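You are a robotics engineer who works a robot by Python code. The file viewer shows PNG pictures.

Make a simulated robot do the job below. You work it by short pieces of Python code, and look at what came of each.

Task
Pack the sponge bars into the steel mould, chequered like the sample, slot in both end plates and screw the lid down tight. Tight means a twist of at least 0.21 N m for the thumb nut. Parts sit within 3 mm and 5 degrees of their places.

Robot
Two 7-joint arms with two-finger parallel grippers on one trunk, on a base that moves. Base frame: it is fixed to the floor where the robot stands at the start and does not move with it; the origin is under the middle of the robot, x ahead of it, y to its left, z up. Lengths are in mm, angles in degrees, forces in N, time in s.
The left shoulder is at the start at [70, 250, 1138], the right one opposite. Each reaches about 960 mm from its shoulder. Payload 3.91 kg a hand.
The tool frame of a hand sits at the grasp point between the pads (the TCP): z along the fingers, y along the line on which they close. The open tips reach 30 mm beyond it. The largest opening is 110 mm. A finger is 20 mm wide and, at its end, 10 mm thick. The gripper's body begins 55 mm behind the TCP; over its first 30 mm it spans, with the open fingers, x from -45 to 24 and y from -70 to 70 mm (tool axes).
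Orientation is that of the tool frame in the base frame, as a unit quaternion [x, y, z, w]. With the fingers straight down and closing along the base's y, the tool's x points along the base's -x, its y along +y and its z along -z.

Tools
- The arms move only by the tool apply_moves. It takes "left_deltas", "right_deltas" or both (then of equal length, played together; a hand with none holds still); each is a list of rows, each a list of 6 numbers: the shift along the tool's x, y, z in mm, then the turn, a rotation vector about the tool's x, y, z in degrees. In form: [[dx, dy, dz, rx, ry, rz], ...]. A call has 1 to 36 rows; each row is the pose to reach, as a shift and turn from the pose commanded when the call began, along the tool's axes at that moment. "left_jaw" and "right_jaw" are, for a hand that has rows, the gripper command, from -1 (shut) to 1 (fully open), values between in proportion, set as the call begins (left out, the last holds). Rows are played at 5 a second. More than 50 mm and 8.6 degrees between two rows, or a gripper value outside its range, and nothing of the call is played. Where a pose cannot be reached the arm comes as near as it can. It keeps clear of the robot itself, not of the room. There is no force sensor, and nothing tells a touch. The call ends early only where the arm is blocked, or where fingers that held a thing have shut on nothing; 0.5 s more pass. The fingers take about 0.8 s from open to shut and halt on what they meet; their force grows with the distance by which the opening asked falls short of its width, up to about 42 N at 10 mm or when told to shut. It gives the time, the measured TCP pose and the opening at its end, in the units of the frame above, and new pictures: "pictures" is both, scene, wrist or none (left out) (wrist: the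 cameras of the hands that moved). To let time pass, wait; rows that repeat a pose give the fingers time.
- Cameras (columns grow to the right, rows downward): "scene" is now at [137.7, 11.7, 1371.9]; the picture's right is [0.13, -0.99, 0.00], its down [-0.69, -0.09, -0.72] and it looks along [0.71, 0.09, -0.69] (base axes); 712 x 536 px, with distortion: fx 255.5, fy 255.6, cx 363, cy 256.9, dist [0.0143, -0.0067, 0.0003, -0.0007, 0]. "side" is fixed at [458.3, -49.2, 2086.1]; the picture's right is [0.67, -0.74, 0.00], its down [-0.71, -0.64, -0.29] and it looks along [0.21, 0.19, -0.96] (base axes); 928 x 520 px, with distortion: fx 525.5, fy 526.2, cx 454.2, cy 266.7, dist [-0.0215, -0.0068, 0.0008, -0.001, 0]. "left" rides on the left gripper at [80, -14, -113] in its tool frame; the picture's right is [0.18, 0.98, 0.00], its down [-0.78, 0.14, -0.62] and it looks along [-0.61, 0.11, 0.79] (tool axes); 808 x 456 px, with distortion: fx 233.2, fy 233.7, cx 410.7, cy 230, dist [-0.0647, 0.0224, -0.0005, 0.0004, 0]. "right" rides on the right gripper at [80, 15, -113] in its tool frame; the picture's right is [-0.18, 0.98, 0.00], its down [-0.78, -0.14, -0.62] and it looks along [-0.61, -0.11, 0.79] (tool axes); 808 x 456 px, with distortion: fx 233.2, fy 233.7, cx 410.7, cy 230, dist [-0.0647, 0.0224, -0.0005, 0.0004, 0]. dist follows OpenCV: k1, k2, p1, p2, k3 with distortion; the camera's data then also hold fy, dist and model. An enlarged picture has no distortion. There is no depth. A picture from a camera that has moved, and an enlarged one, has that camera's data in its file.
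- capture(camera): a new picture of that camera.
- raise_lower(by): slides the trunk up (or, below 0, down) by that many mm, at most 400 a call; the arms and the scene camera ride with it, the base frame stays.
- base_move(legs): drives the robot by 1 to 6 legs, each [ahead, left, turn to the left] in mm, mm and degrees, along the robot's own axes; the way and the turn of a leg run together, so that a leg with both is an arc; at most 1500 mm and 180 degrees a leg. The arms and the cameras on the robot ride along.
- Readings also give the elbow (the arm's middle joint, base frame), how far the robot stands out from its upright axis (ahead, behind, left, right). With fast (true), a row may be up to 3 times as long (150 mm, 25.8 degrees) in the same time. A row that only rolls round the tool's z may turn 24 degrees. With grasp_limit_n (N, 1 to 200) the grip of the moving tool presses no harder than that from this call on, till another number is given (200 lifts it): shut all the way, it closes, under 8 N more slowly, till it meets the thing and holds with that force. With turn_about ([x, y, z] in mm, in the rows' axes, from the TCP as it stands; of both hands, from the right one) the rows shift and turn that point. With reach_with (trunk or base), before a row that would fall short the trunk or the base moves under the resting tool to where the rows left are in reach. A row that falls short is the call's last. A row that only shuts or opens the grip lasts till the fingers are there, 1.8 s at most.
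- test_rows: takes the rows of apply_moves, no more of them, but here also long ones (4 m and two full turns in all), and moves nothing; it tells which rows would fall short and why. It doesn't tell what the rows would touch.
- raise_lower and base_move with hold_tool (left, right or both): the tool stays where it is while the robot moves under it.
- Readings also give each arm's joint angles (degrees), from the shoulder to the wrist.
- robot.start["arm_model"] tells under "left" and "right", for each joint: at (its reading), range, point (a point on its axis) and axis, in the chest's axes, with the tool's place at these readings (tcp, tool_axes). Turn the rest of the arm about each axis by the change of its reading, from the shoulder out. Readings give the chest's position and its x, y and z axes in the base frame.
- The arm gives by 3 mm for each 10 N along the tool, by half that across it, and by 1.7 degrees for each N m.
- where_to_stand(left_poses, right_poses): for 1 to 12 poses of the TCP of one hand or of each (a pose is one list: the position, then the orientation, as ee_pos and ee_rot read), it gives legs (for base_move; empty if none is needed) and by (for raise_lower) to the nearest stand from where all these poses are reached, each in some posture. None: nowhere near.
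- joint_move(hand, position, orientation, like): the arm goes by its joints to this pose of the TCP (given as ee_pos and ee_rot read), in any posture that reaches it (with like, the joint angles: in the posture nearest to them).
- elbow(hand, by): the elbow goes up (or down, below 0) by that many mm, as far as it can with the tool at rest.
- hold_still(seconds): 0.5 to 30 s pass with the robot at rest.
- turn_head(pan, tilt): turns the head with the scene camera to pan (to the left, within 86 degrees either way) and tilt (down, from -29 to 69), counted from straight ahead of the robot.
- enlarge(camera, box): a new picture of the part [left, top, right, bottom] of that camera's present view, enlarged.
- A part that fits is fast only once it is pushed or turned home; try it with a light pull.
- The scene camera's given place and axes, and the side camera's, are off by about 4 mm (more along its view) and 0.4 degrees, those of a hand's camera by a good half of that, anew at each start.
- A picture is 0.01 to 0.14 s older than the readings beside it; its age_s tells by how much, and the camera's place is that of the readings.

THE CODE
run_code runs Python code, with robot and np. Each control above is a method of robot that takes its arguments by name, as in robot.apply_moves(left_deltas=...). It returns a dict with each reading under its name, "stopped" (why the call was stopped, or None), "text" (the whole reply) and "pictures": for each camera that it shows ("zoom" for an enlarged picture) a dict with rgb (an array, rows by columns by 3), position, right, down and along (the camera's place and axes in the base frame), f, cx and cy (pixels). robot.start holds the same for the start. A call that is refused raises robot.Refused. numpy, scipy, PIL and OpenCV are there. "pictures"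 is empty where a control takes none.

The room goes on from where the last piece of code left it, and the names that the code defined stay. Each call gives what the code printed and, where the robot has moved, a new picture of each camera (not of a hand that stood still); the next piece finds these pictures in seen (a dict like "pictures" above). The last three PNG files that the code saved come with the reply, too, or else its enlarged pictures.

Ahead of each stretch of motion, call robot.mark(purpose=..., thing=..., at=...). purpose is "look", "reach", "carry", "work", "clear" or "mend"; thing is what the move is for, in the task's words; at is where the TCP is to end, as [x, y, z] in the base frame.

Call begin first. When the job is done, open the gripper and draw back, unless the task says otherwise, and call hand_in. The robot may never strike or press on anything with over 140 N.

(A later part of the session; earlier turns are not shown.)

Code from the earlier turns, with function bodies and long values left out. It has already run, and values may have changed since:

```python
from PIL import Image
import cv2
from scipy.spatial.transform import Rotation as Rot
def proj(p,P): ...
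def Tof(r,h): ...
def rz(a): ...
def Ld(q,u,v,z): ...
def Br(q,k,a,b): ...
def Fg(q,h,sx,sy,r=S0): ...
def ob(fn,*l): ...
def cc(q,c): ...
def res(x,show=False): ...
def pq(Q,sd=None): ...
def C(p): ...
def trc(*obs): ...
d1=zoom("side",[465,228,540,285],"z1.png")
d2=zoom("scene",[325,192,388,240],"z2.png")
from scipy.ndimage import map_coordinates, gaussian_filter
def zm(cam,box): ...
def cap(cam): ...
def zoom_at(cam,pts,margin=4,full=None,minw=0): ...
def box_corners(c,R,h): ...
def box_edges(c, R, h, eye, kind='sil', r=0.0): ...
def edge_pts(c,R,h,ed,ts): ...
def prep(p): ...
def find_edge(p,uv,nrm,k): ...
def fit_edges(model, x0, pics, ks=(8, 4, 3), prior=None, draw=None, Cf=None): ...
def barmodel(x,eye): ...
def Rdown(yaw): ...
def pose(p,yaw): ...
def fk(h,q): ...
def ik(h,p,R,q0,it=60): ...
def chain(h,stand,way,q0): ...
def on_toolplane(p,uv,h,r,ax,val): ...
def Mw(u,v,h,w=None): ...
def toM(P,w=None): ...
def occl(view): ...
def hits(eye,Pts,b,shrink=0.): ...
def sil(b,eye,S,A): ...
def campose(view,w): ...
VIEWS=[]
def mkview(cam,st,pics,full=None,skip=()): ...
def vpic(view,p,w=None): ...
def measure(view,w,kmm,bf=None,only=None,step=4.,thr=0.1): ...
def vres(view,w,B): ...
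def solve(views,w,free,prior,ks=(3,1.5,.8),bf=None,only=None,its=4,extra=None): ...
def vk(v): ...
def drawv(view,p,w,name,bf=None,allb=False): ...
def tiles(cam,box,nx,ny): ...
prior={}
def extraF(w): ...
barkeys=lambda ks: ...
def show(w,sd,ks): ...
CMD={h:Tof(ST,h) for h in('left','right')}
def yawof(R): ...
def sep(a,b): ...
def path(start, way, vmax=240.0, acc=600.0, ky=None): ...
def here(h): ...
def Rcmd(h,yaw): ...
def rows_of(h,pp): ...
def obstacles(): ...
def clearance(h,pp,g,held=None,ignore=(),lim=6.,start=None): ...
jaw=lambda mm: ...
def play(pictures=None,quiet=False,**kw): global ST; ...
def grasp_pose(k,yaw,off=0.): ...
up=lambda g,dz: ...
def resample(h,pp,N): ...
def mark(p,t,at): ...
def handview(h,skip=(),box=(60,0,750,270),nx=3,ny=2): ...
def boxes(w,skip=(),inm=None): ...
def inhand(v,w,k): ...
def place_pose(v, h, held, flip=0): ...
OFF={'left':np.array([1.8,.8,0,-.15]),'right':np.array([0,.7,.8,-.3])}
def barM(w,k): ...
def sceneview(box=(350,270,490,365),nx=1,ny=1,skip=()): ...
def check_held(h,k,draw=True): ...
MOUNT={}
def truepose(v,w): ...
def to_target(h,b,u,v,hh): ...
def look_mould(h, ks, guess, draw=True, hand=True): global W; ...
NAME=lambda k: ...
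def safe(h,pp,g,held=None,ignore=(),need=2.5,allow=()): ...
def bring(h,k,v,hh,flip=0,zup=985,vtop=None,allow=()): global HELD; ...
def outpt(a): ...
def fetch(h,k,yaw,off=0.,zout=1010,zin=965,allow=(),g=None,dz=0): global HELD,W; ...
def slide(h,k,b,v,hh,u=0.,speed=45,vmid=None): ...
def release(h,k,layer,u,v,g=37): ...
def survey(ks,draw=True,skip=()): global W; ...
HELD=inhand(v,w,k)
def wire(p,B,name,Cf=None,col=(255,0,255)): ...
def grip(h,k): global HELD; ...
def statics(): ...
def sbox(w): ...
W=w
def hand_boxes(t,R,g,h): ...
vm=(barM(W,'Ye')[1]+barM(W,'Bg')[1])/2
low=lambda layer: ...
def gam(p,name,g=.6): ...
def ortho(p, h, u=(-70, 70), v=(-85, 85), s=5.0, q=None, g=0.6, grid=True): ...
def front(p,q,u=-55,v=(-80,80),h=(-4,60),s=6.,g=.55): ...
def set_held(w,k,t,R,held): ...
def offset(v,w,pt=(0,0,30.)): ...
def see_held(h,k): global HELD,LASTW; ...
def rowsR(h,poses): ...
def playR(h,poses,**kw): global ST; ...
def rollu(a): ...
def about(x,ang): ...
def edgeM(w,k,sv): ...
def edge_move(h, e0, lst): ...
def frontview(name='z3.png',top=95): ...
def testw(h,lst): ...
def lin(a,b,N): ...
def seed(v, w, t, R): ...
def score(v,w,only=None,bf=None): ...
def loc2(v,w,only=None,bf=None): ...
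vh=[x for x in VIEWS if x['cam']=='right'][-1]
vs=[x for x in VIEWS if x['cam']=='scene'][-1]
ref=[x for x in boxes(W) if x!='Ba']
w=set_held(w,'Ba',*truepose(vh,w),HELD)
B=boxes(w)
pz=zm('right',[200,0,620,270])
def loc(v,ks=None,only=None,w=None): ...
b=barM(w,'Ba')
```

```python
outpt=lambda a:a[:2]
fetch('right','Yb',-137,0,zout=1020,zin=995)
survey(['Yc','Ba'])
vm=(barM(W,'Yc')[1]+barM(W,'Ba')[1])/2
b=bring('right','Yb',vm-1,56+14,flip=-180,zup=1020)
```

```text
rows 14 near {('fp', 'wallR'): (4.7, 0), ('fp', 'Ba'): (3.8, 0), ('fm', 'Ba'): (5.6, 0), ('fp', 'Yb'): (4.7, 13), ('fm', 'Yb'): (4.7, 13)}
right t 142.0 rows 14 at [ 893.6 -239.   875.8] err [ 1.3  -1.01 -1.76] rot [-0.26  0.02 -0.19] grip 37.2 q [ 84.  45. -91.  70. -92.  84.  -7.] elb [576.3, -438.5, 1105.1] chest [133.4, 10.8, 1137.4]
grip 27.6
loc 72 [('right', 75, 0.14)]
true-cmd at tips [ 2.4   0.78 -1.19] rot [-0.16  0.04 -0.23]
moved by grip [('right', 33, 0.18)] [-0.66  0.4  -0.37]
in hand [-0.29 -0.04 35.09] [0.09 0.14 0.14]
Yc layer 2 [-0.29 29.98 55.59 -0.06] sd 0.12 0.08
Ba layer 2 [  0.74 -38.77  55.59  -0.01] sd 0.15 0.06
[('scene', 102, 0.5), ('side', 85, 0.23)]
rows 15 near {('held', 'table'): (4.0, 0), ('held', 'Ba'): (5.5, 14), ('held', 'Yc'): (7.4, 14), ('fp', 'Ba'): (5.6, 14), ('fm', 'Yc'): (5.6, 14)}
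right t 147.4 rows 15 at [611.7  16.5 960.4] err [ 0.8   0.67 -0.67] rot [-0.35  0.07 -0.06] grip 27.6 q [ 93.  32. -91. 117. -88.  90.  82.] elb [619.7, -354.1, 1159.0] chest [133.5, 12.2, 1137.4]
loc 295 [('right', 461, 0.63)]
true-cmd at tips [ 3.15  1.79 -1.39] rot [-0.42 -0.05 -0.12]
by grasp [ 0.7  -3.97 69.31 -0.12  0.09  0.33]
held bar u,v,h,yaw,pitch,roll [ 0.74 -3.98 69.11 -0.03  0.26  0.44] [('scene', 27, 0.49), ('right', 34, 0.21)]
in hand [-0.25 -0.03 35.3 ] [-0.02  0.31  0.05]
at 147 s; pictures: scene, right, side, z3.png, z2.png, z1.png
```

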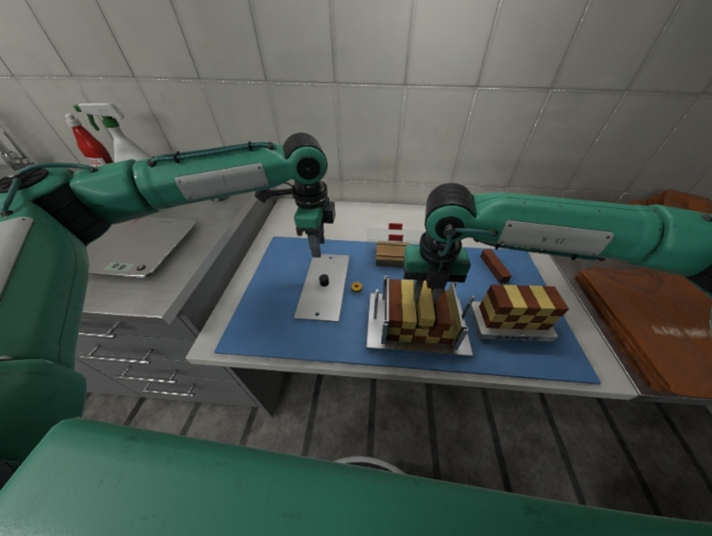

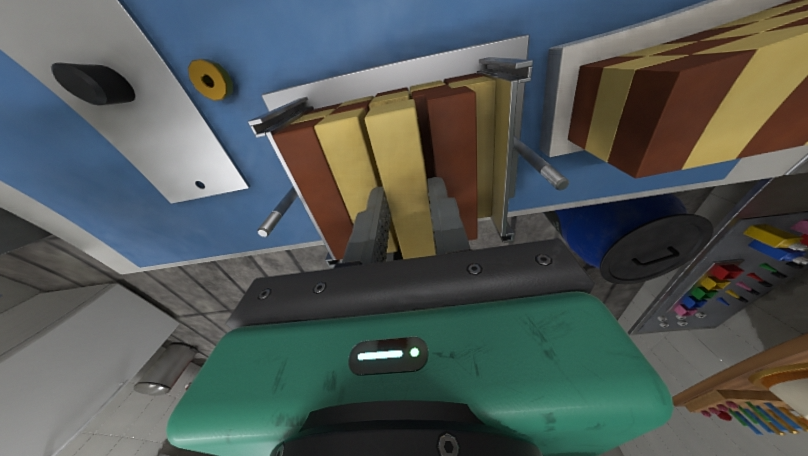

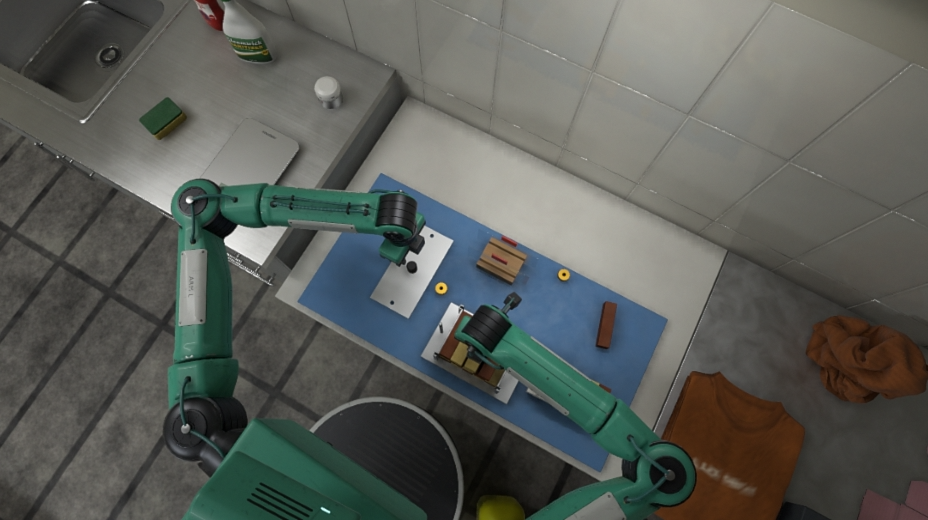

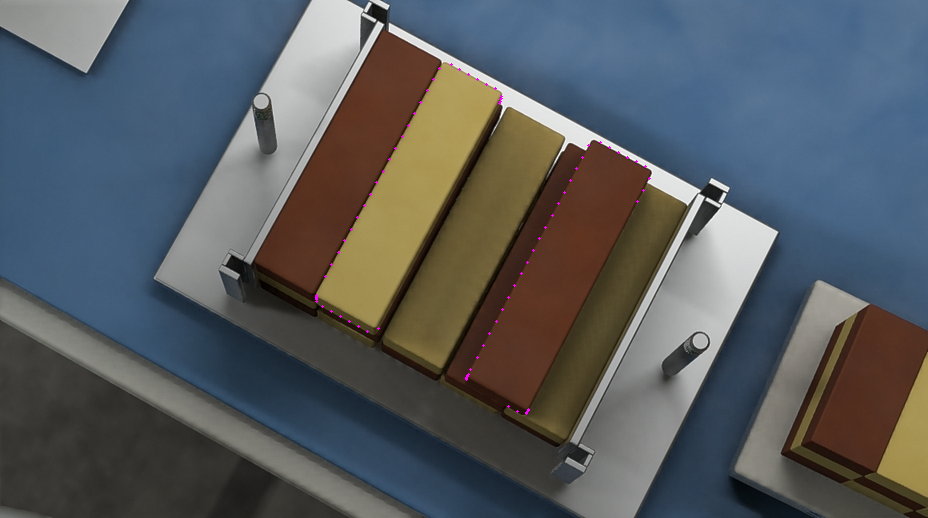

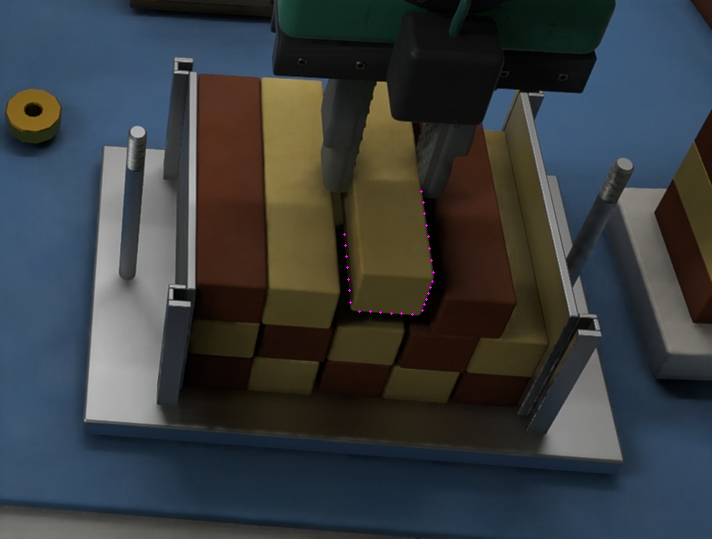

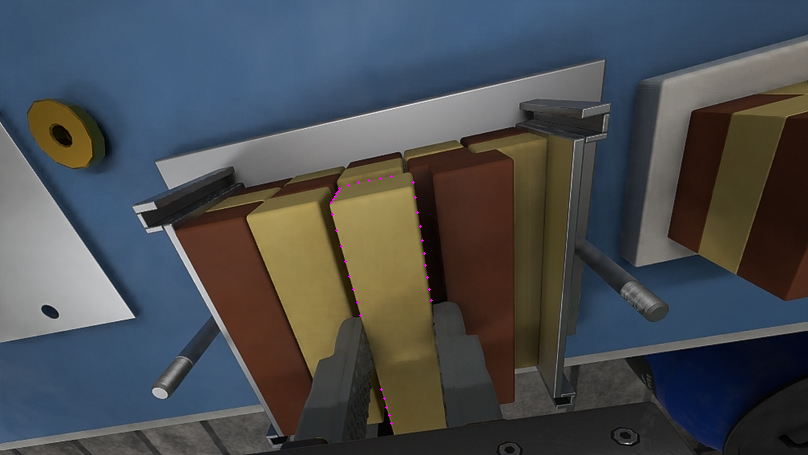

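```python
slide('right','Yb',b,-30.3,low(2),u=0)
W['Bax'],W['Bay']=Mw(.3,-58,0)[:2];W['Baa']=W['myaw']
b=see_held('right','Yb')
assert abs(b[0])<1.2 and abs(b[1]+30.3)<1.0
release('right','Yb',2,b[0],b[1])
OFF['right']=np.array([2.8,1.,-1.,-.1])
fetch('right','Bc',-152,0,zout=1020,zin=995)
survey(['Bb','Yc','Yb','Ba'])
pa=zoom_at('side',[Mw(u,v,84) for u in(-65,65) for v in(-80,80)],margin=1);Image.fromarray(ortho(pa,83.5)).save('z3.png')
```

```text
loc 304 [('right', 476, 0.59)]
true-cmd at tips [ 3.63  1.66 -1.02] rot [-0.12  0.03 -0.13]
by grasp [  0.44 -30.51  67.07  -0.01   0.25   0.13]
held bar u,v,h,yaw,pitch,roll [  0.52 -30.52  67.43  -0.08   0.14   0.05] [('scene', 30, 0.16), ('right', 24, 0.23)]
in hand [-0.17 -0.02 34.94] [0.07 0.2  0.13]
rows 12 near {('fp', 'Ba'): (6.9, 0), ('fp', 'Yb'): (6.9, 0), ('fm', 'Yb'): (6.9, 0), ('fp', 'Bc'): (4.9, 10), ('fm', 'Bc'): (4.9, 10)}
right t 152.8 rows 12 at [ 865.8 -166.9  877.1] err [ 3.27 -0.67 -0.76] rot [-0.05  0.22 -0.06] grip 37.7 q [ 85.  42. -93.  77. -92.  84.  18.] elb [592.5, -416.9, 1112.9] chest [133.9, 11.7, 1137.5]
grip 27.5
loc 12 [('right', 12, 0.15)]
true-cmd at tips [ 3.97  0.99 -0.74] rot [ 0.03  0.23 -0.04]
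moved by grip [('right', 26, 0.08)] [ 0.48 -0.53  0.03]
in hand [-0.83  0.16 35.84] [-0.13  0.19  0.03]
Bb layer 2 [-0.34 58.07 55.59  0.55] sd 0.13 0.18
Yc layer 2 [-0.25 29.96 55.59 -0.02] sd 0.13 0.09
Yb layer 2 [  0.65 -29.16  55.59  -0.05] sd 0.13 0.06
Ba layer 2 [  0.6  -58.61  55.59   0.05] sd 0.12 0.07
[('scene', 154, 0.51), ('side', 188, 0.41)]
at 154 s; pictures: scene, right, side, z2.png, z1.png, z3.png
```

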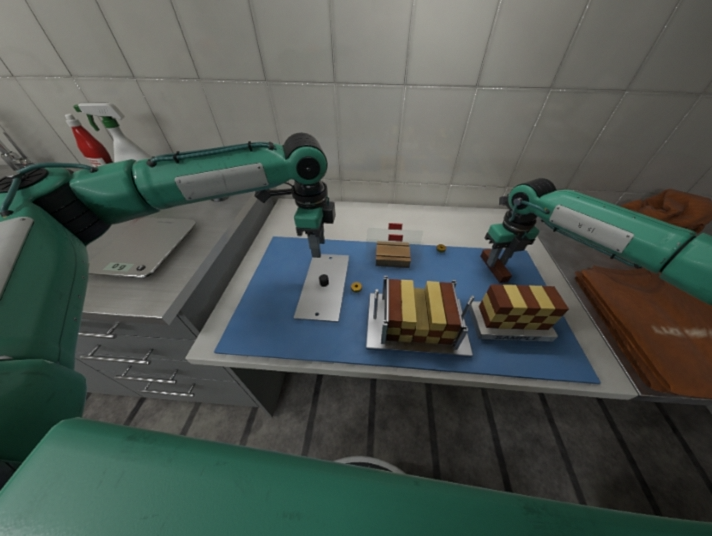

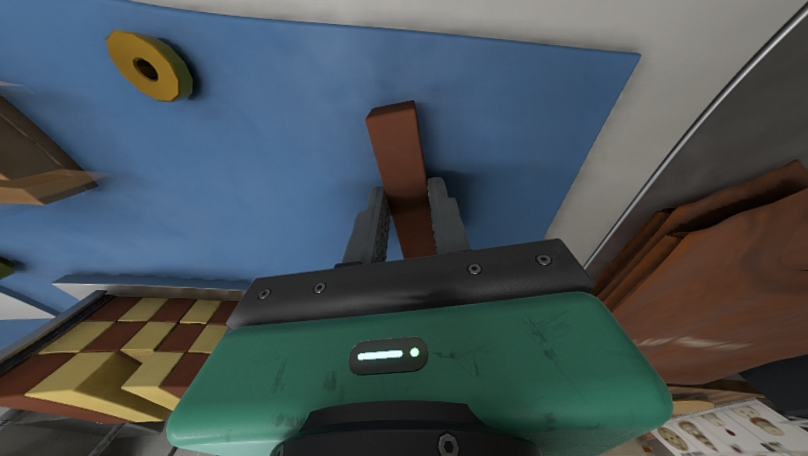

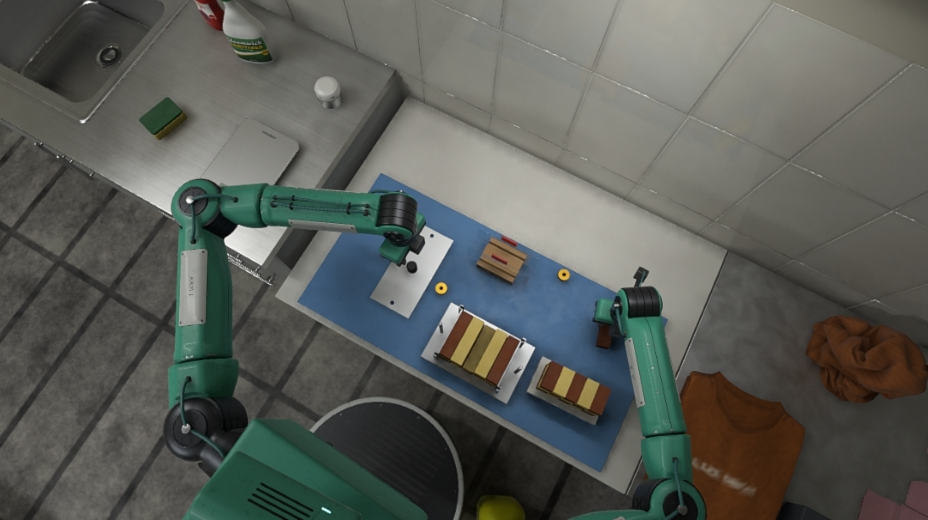

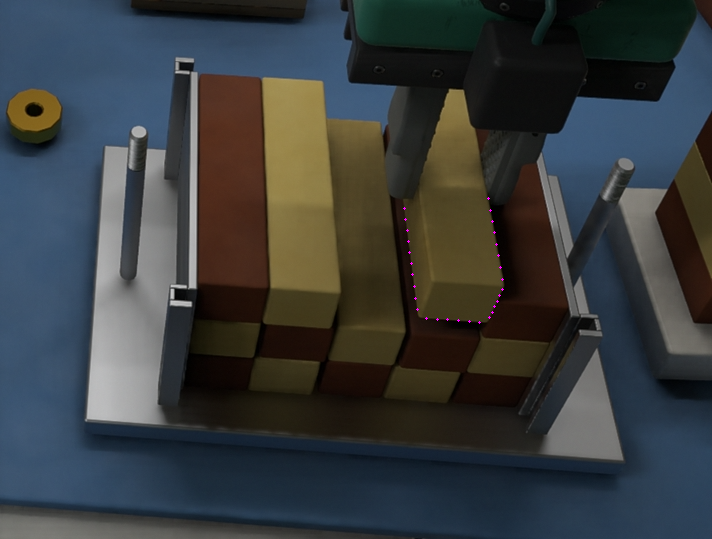

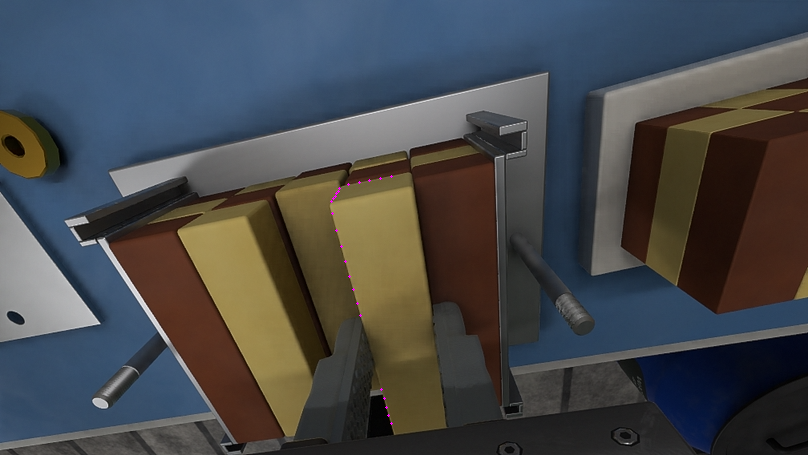

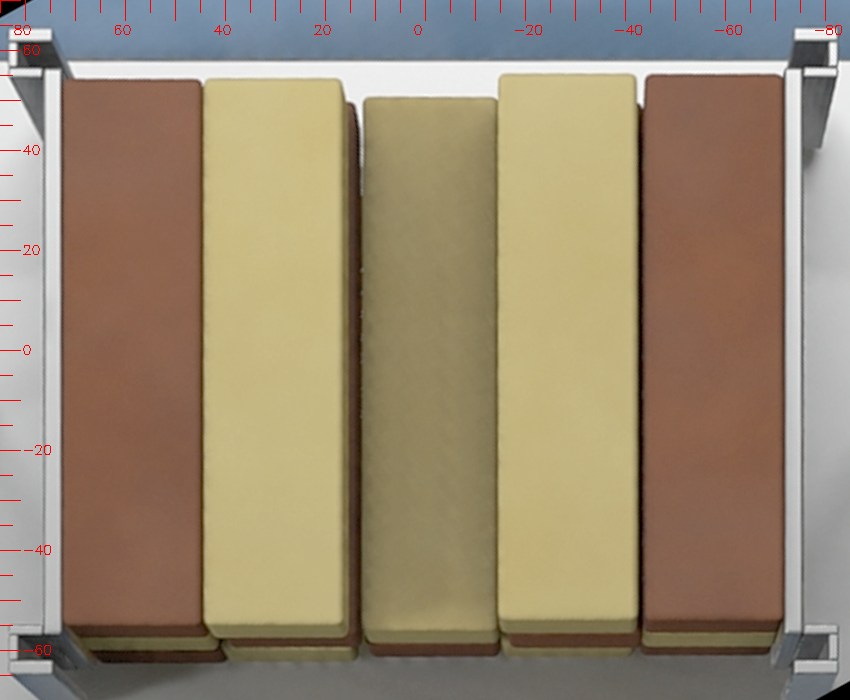

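```python
OFF['right']=np.array([3.3,1.4,-1.1,-.1])
b=bring('right','Bc',.5,90,flip=-180,zup=1020)
assert abs(b[0])<2.5 and abs(b[1]-.5)<2.5 and abs(b[2]-90)<2.5
way=[(*to_target('right',b,0,.5,87),1,30),(*to_target('right',b,0,.4,low(2)),0,60)]
play(right=path(here('right'),way),quiet=True)
b=see_held('right','Bc')
```

```text
rows 13 near {('held', 'table'): (3.1, 0), ('held', 'Yb'): (6.3, 12), ('held', 'Yc'): (6.3, 12)}
right t 157.5 rows 13 at [611.1  19.1 980.5] err [ 1.57 -1.59 -1.72] rot [-0.21 -0.14 -0.04] grip 27.5 q [ 95.  31. -90. 117. -86.  91.  82.] elb [618.6, -348.4, 1168.8] chest [135.1, 12.7, 1137.1]
loc 342 [('right', 519, 0.57)]
true-cmd at tips [ 3.55 -0.26 -0.58] rot [-0.28 -0.26  0.03]
by grasp [-0.11 -1.21 90.52  0.13  0.37  0.47]
held bar u,v,h,yaw,pitch,roll [-0.11 -1.12 90.09  0.03  0.63  0.77] [('scene', 31, 0.43), ('right', 32, 0.27)]
in hand [-0.83  0.07 36.27] [-0.44  0.45  0.13]
loc 335 [('right', 492, 0.5)]
true-cmd at tips [ 3.38  0.42 -0.76] rot [-0.28 -0.26  0.09]
by grasp [-0.01  1.1  65.54  0.07  0.63  0.77]
held bar u,v,h,yaw,pitch,roll [ 0.02  1.11 65.53  0.06  0.64  0.94] [('scene', 21, 0.2), ('right', 32, 0.17)]
in hand [-0.8   0.05 36.28] [-0.61  0.45  0.13]
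at 159 s; pictures: scene, right, side, z2.png, z1.png
```

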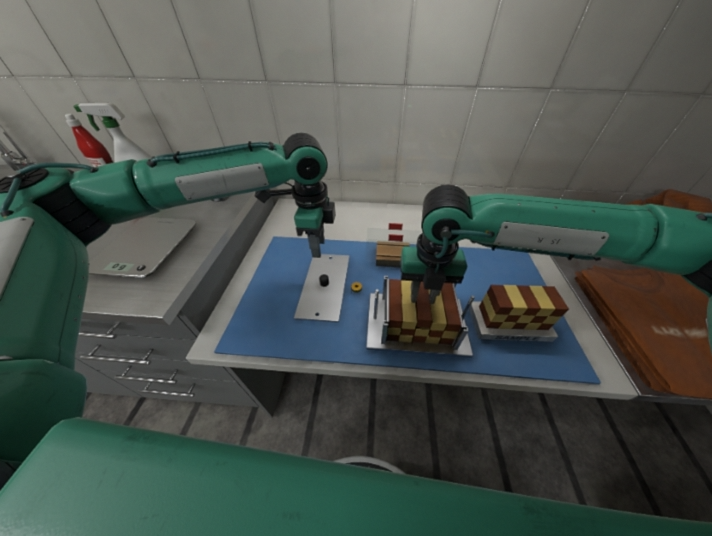

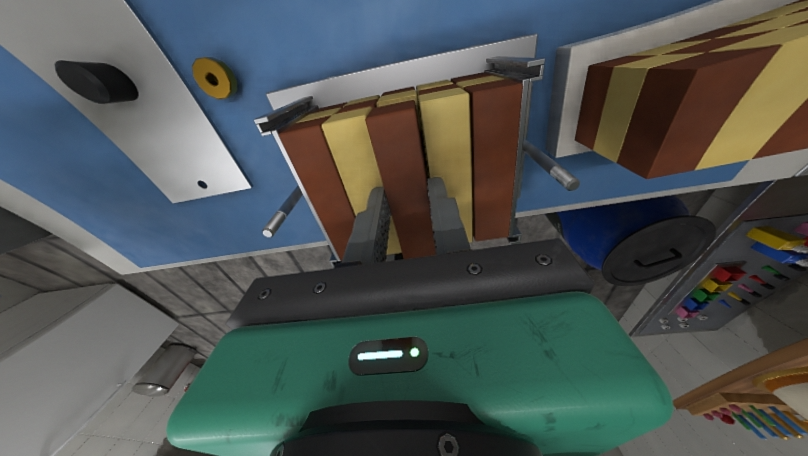

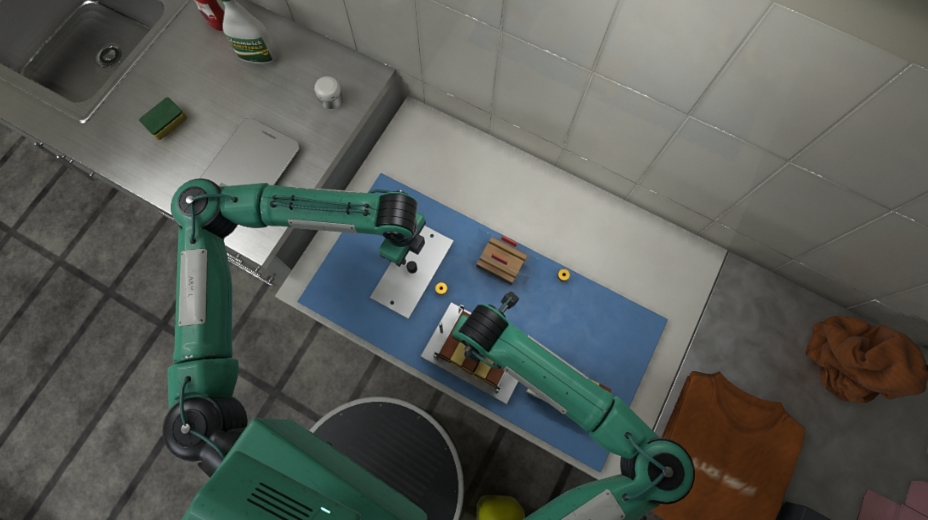

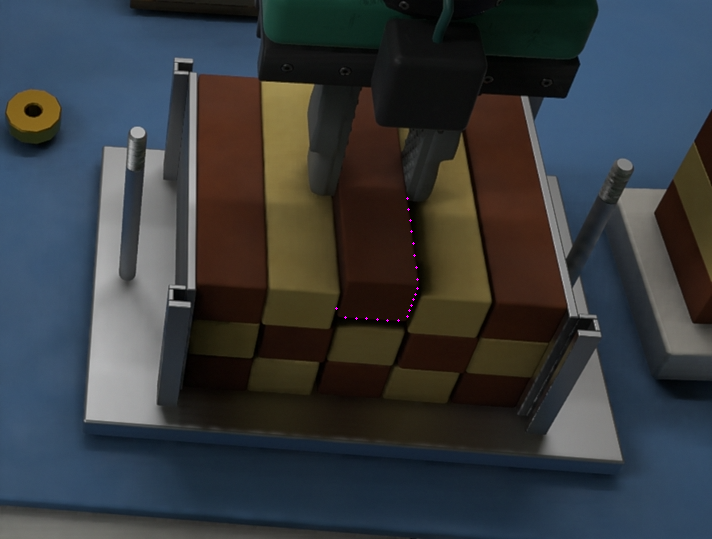

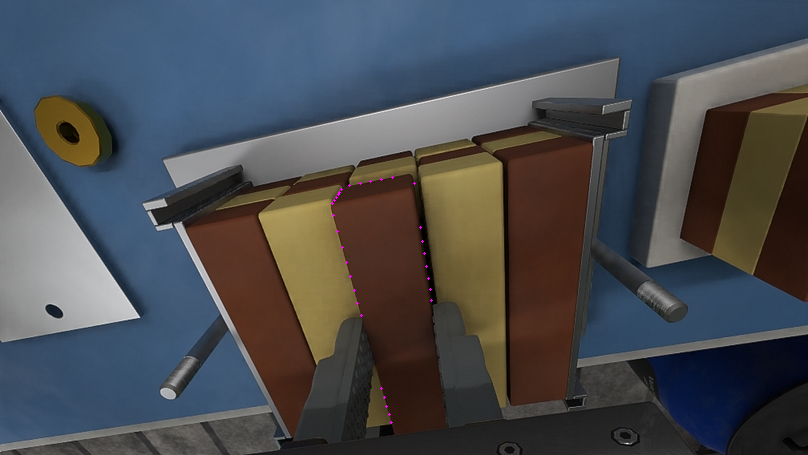

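```python
release('right','Bc',2,0,1.)
OFF['right']=np.array([3.,.3,-1.,0])
h='right';gp=np.r_[Mw(198.5,54.6,98.3-15+30),W['myaw']-90];tg=up(gp,12)-OFF[h];a=here(h)
pp=path(a,[(*a[:2],1000,a[3],30),(*tg[:2],1005,tg[3],25),(*tg,0,120)]);safe(h,pp,37.5)
mark("reach","end plate",gp);play(right=pp)
survey(['Bb','Yc','Bc','Yb','Ba'],draw=False)
pa=zoom_at('side',[Mw(u,v,84) for u in(-68,68) for v in(-85,85)],margin=1);Image.fromarray(ortho(pa,82)).save('z1.png')
frontview('z2.png')
vh=handview('right',box=(120,0,700,270),nx=2,ny=2);w1=loc(vh);offset(vh,w1)
pz=zm('right',[300,0,500,240]);gam(pz,'z3.png')
```

```text
rows 15 near {('fp', 'Bc'): (6.0, 0), ('fp', 'Yb'): (6.0, 0), ('fm', 'Bc'): (6.0, 0), ('fm', 'Yc'): (6.0, 0)}
right t 162.5 rows 15 at [791.7 120.3 965.4] err [ 1.81  0.73 -2.18] rot [-0.32 -0.04 -0.17] grip 37.3 q [ 91.  12. -89.  72. -90.  92. -33.] elb [641.5, -221.0, 1144.9] chest [135.0, 13.2, 1137.5]
Bb layer 2 [-0.33 58.02 55.59  0.62] sd 0.13 0.15
Yc layer 2 [-0.26 29.92 55.59 -0.05] sd 0.12 0.08
Bc layer 2 [ 0.12  1.72 55.59 -0.51] sd 0.13 0.1
Yb layer 2 [  0.66 -29.06  55.59  -0.03] sd 0.13 0.07
Ba layer 2 [  0.61 -58.61  55.59   0.03] sd 0.12 0.07
[('scene', 174, 0.49), ('side', 252, 0.46)]
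loc 204 [('right', 314, 0.66)]
true-cmd at tips [ 2.73  1.34 -1.75] rot [ 0.01  0.01 -0.2 ]
at 162 s; pictures: scene, right, side, z1.png, z2.png, z3.png
```

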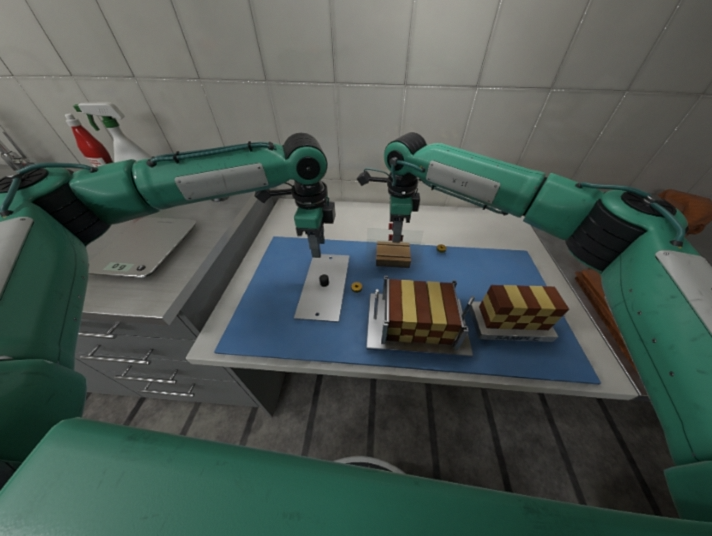

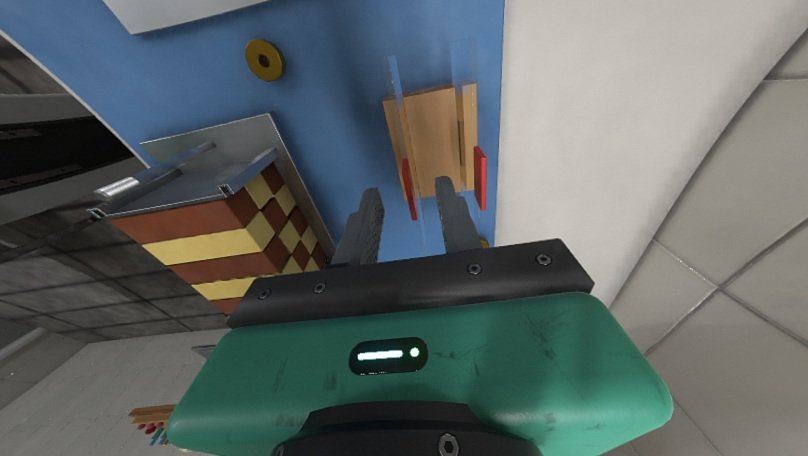

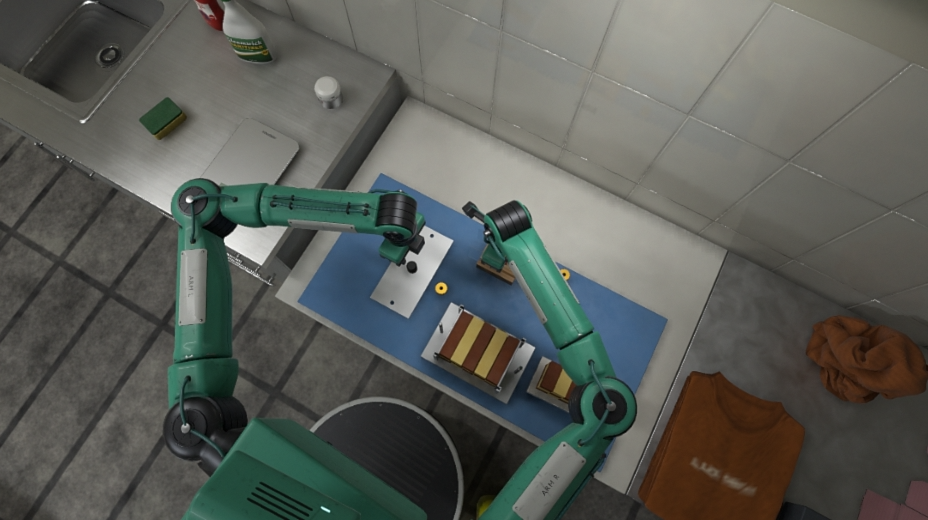

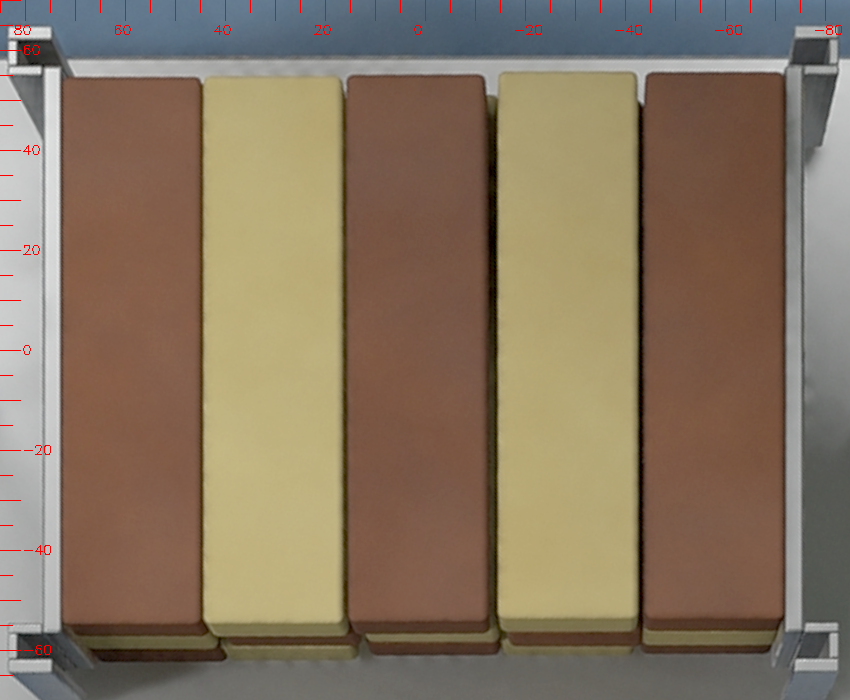

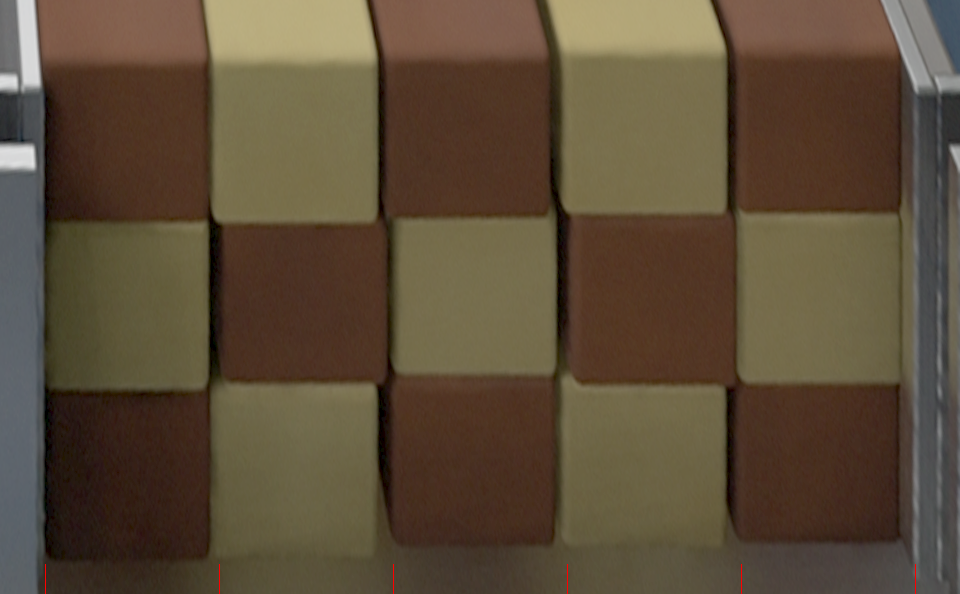

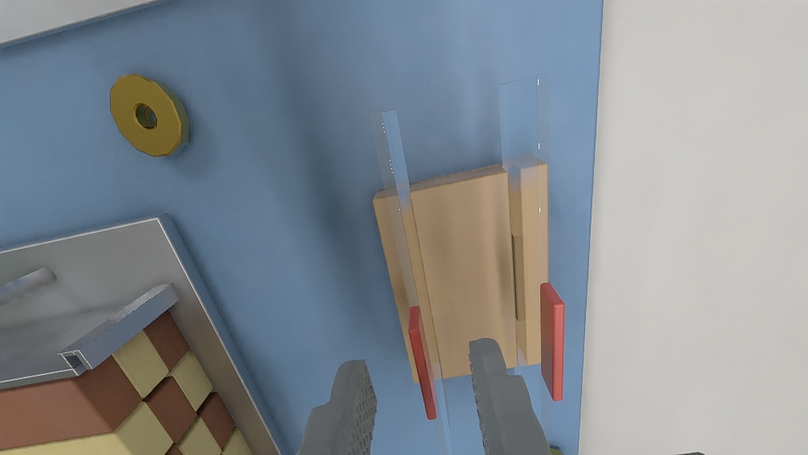

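```python
def plate_frame(w,k):
    R=rz(w['myaw'])@Rot.from_rotvec(np.radians([w[k+'ru'],w[k+'rv'],w[k+'rh']])).as_matrix();return Mw(w[k+'u'],w[k+'v'],w[k+'h'],w),R   # middle of the plate's top edge
def pboxes(w):
    B=boxes(w)
    for k in('P1','P2'):
        c,R=plate_frame(w,k)
        B[k]=(c-R[:,2]*w['pH']/2,R,np.array([w['pT']/2,w['pW']/2,w['pH']/2]),.4)
        B[k+'tab']=(c+R[:,2]*w['tH']/2,R,np.array([w['tT']/2,w['tW']/2,w['tH']/2]),.7)
    return B
_hits=hits
def hits(eye,Pts,b,shrink=0.):
    if b[2][1]>79 and b[2][1]<81 and b[2][0]<3: return np.zeros(len(Pts),bool)   # clear plates hide nothing
    return _hits(eye,Pts,b,shrink)
w=dict(w1);w.update(pT=3.,pW=159.5,pH=82.,tT=4.,tW=40.,tH=20.)
for k,u in(('P1',198.5),('P2',248.3)): w.update({k+'u':u,k+'v':54.5,k+'h':78.,k+'ru':0.,k+'rv':0.,k+'rh':0.})
vh['pics']+=[zm('right',[340,30,520,130]),zm('right',[340,130,520,250])]
v0=VIEWS[0];v1=VIEWS[1];v0['pics'].append(d1);v1['pics'].append(d2)
vs=sceneview((355,210,445,275));w,sd,info=solve([vs],w,vk(vs),prior,ks=(1,),only=['lid'])
pk=lambda k:[k+s for s in('u','v','h','ru','rv','rh')]
PG=['pT','pW','pH','tT','tW','tH']
_measure=measure
def measure(view,w,kmm,bf=None,only=None,step=4.,thr=0.1):
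    return _measure(view,w,kmm,bf,only,step,.035 if only and any(x in('P1','P2') for x in only) else thr)
pr={k:(w[k],2.) for k in pk('P1')+pk('P2')+PG}
w,sd,info=solve([v0,v1,vh],w,pk('P1')+pk('P2')+PG,pr,ks=(2.5,1.5,.8),bf=pboxes,only=['P1','P2','P1tab','P2tab']);show(w,sd,pk('P1')+pk('P2')+PG);print(info)
def enh(p):
    q=dict(p);x=p['rgb'].astype(float);q['rgb']=np.clip(128+.6*(x-128)+4*(gaussian_filter(x,(.8,.8,0))-gaussian_filter(x,(8,8,0)))+15,0,255).astype(np.uint8);return q
drawv(v1,enh(d2),w,'z1.png',pboxes);drawv(vh,enh(vh['pics'][-2]),w,'z2.png',pboxes);drawv(v0,enh(d1),w,'z3.png',pboxes)
```

```text
P1u=199.48±0.05, P1v=54.73±0.07, P1h=75.50±0.11, P1ru=0.00±0.08, P1rv=0.15±0.12, P1rh=-0.09±0.07, P2u=249.41±0.07, P2v=54.64±0.08, P2h=75.49±0.12, P2ru=-0.02±0.08, P2rv=0.06±0.13, P2rh=-0.03±0.08, pT=3.75±0.14, pW=160.54±0.09, pH=81.85±0.24, tT=3.94±0.11, tW=39.47±0.17, tH=21.53±0.17
[('side', 172, 0.29), ('scene', 173, 0.4), ('right', 123, 1.74)]
at 162 s; pictures: z1.png, z2.png, z3.png
```

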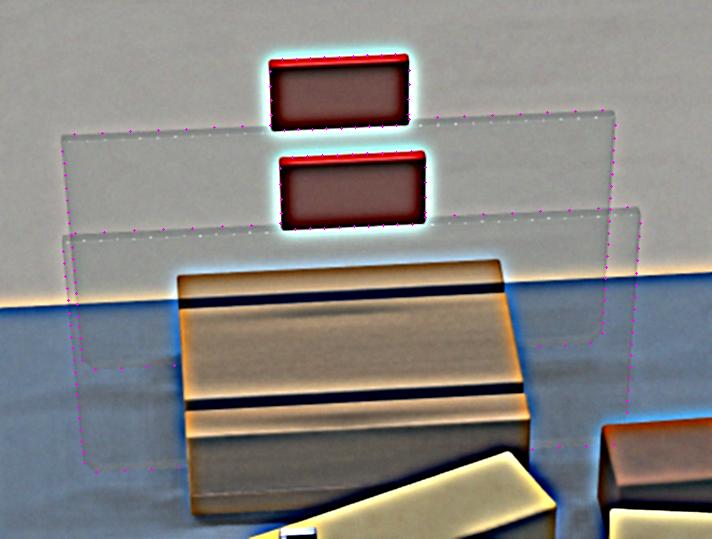

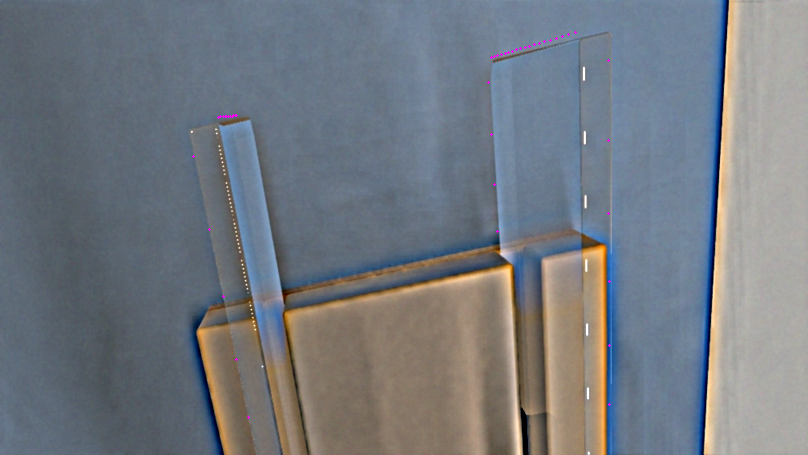

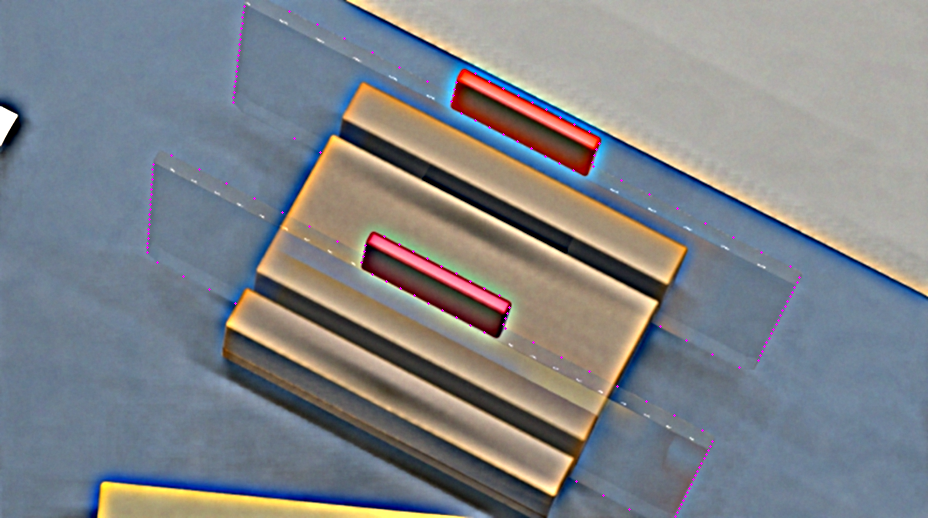

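```python
W=dict(w);W.update(pT=4.,pW=160.,pH=82.,tT=4.,tW=39.7,tH=21.8)
PLATES={'P1':(W['P1u'],W['P1v'],0),'P2':(W['P2u'],W['P2v'],0)}
def fit_plate(views,w,k,sig=(2,2,.7,.3,.3,.5),ks=(2,1,.6)):
    w,sd,info=solve(views,w,pk(k),{x:(w[x],s) for x,s in zip(pk(k),sig)},ks=ks,bf=pboxes,only=[k,k+'tab']);show(w,sd,pk(k));print(info);return w
def take_plate(k,vh,w1):
    h='right';w=fit_plate([vh],w1,k);t,R=truepose(vh,w);tip=toM(t+R@np.array([0,0,22.]))
    d=np.array([w[k+'u'],w[k+'v'],w[k+'h']+21.8-8])-tip;dy=(w[k+'rh']+W['myaw']-90)-yawof(R);print('move',d,dy)
    tg=here(h)+np.r_[rz(W['myaw'])@d,dy]
    play(right=path(here(h),[(*tg,0,50)]),right_jaw=jaw(14))
    play(right=[here(h)],right_jaw=-1,grasp_limit_n=20)
take_plate('P1',vh,W)
def plate_view():
    v=handview('right',box=(120,0,700,270),nx=2,ny=2);v['pics']+=[zm('right',[320,10,480,100]),zm('right',[320,100,480,190]),zm('right',[330,170,490,260])];return v
def plate_inhand(vh,w,k):
    t,R=truepose(vh,w);c,Rp=plate_frame(w,k);c=R.T@(c-t);Rp=R.T@Rp
    print('plate in hand',c,np.degrees(Rot.from_matrix(Rp@(Rdown(-90).T).T).as_rotvec()));return c,Rp
vh=plate_view();w=loc(vh);offset(vh,w);w=fit_plate([vh],w,'P1',sig=(2,2,.5,.3,.7,.7));PH=plate_inhand(vh,w,'P1')
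drawv(vh,enh(zm('right',[200,0,620,270])),w,'z1.png',pboxes);drawv(vh,enh(vh['pics'][4]),w,'z2.png',pboxes)
```

```text
P1u=199.54±0.08, P1v=53.98±0.12, P1h=75.67±0.65, P1ru=0.09±0.14, P1rv=0.07±0.11, P1rh=-0.27±0.08
[('right', 71, 0.29)]
move [  1.06  -1.7  -13.09] -0.07217435524805182
right t 163.3 rows 2 at [793.9 119.1 954.3] err [ 2.59  0.94 -0.19] rot [-0.11  0.23 -0.09] grip 27.4 q [ 90.  13. -89.  72. -90.  91. -34.] elb [643.4, -225.0, 1139.2] chest [135.0, 13.3, 1137.5]
right t 165.3 rows 1 at [793.5 119.4 954.2] err [ 2.19  1.24 -0.29] rot [-0.27  0.21  0.07] grip 3.3 q [ 90.  13. -89.  72. -90.  91. -34.] elb [642.9, -223.0, 1141.9] chest [135.0, 13.2, 1137.5]
loc 196 [('right', 298, 0.63)]
true-cmd at tips [ 2.86  1.17 -0.85] rot [-0.04  0.19 -0.17]
P1u=199.72±0.18, P1v=54.17±0.13, P1h=75.59±0.49, P1ru=0.02±0.14, P1rv=0.20±0.16, P1rh=-0.15±0.24
[('right', 39, 0.12)]
plate in hand [ 0.39  0.12 36.77] [ 0.01  0.02 -0.09]
at 165 s; pictures: scene, right, side, z1.png, z2.png
```

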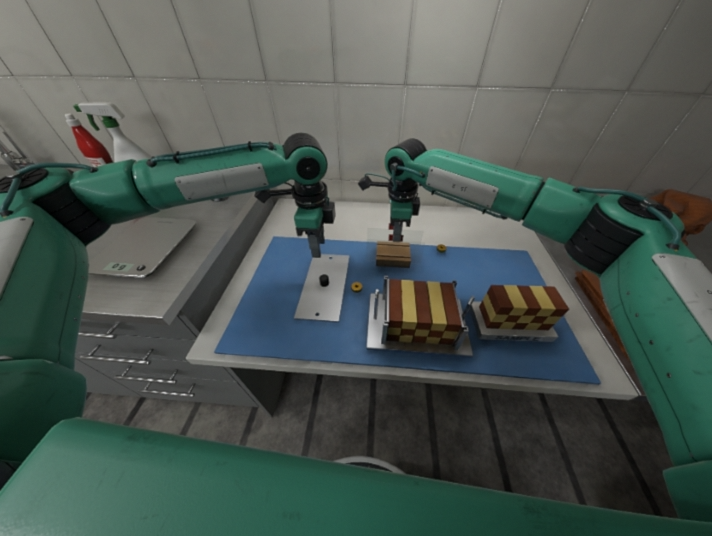

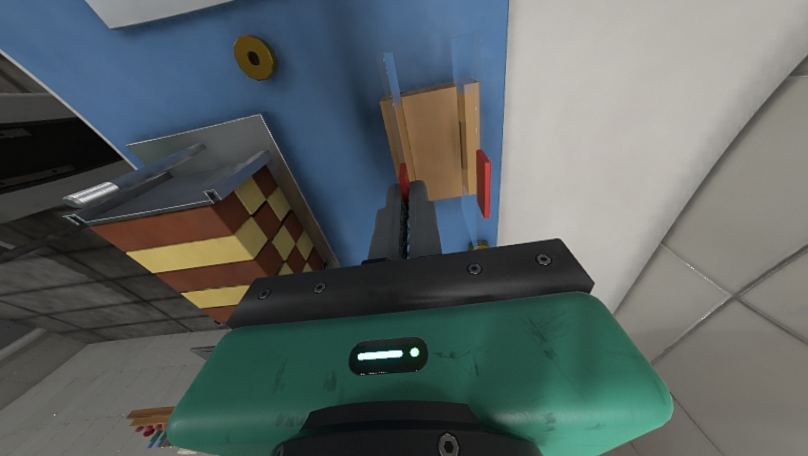

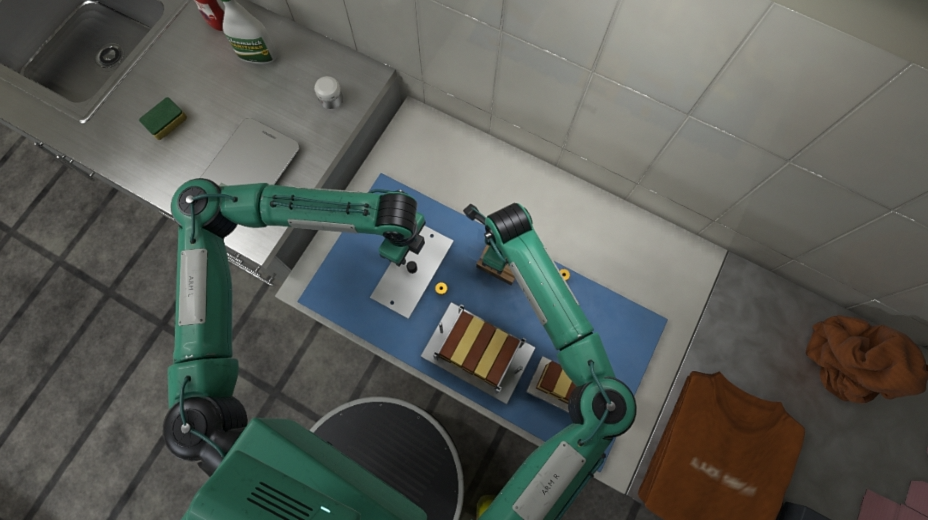

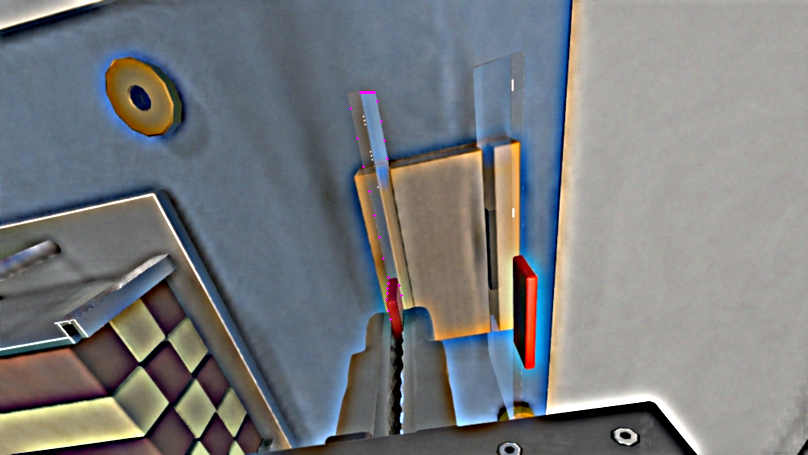

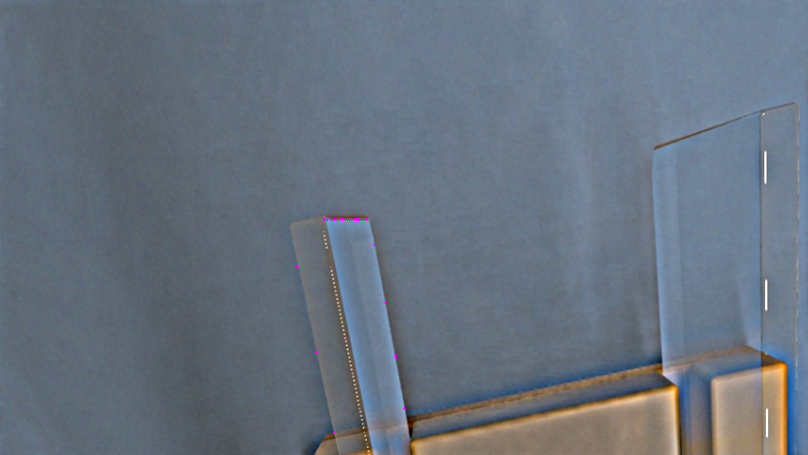

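```python
OFF['right']=np.array([2.8,1.,-1.,-.15])
SLOT=59.7
def plate_pose(u,v,hb):
    a=W['myaw']-90;Rp=Rdown(a)@PH[1];a-=np.degrees(np.arctan2(Rp[1,0],Rp[0,0]))-W['myaw']
    return np.r_[Mw(u,v,hb+82)-Rdown(a)@PH[0],a]
def set_plate(w,k,t,R):
    w=dict(w);w[k+'u'],w[k+'v'],w[k+'h']=toM(t+R@PH[0]);w[k+'ru'],w[k+'rv'],w[k+'rh']=np.degrees(Rot.from_matrix(rz(w['myaw']).T@R@PH[1]).as_rotvec());return w
def plate_ends(w,k):
    c,R=plate_frame(w,k);return toM(np.array([c+R@np.array([0,s*80,-82.]) for s in(1,-1)]))
def carry_plate(k,u):
    h='right';a=here(h);tg=plate_pose(u,0,86)-OFF[h];top=plate_pose(u,0,118)-OFF[h]
    pp=path(a,[(*a[:2],a[2]+30,a[3],0,100),(*a[:2],top[2]+8,a[3],70),(*top,20),(*tg,0,80)])
    safe(h,pp,4,(PH[0]-PH[1][:,2]*41,PH[1],np.array([2,80,41.])),ignore=[k,k+'tab'],allow=[('held','rack')])
    mark("carry","end plate",plate_pose(u,0,0));play(right=pp)
def see_plate(k,u):
    global LASTW,VH,VS
    VH=plate_view();w=loc(VH);offset(VH,w);w=set_plate(w,k,*truepose(VH,w));print('by grasp: bottom corners',plate_ends(w,k).ravel(),[round(w[x],2) for x in pk(k)[3:]])
    VS=sceneview();w,sd,info=solve([VS],w,vk(VS),prior,ks=(1.5,.8));LASTW=w;B=pboxes(w);sfx='F' if u<0 else 'B';ims=[]
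    for cam,vw,s,nm in(('right',VH,1,'L'),('scene',VS,1,'L'),('scene',VS,-1,'R')):
        pz=zoom_at(cam,[Mw(u,s*77,82)],minw=70 if cam=='right' else 40);q=dict(pz);q['rgb']=(255*(pz['rgb']/255.)**.7).astype(np.uint8);q['rgb']=enh(q)['rgb']//2+q['rgb']//2
        cp=vpic(vw,pz,w);im=q['rgb'].copy();c,R=plate_frame(w,k)
        for P_,col in [(c+R@np.array([a,s*80,z]),(255,0,255)) for a in(-2,2) for z in(-82,-70,-40,0)]+[(Mw(np.sign(u)*a,s*81.2,82),(0,255,0)) for a in(57,62.4)]:
            uv=proj(cp,P_)[0];cv2.circle(im,(int(round(uv[0])),int(round(uv[1]))),2,col,-1)
        ims.append(im)
    for i,im in enumerate(ims): Image.fromarray(im).save(f'z{i+1}.png')
    return w
carry_plate('P1',-SLOT)
w=see_plate('P1',-SLOT)
```

```text
rows 12 near {('held', 'rack'): (-18.7, 0), ('held', 'wallL'): (4.3, 11), ('held', 'choFL'): (4.0, 11), ('held', 'chiFL'): (4.0, 11), ('held', 'wallR'): (4.3, 11), ('held', 'choFR'): (4.0, 11), ('held', 'chiFR'): (4.0, 11), ('held', 'Ba'): (3.6, 11), ('held', 'Bb'): (2.6, 11), ('held', 'Bc'): (2.9, 11), ('held', 'Yb'): (3.6, 11), ('held', 'Yc'): (2.7, 11)}
right t 168.1 rows 12 at [ 553.2    5.4 1046.4] err [ 1.97 -0.77 -0.65] rot [-0.27  0.21 -0.06] grip 3.3 q [ 99.  32. -82. 124. -76.  96.  -0.] elb [612.9, -355.2, 1195.1] chest [133.6, 12.0, 1136.7]
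loc 195 [('right', 324, 0.72)]
true-cmd at tips [ 3.9   0.22 -1.37] rot [-0.13  0.19 -0.12]
by grasp: bottom corners [-59.21  78.88  85.53 -59.12 -81.12  85.72] [np.float64(-0.07), np.float64(0.23), np.float64(0.03)]
at 168 s; pictures: scene, right, side, z1.png, z2.png, z3.png
```

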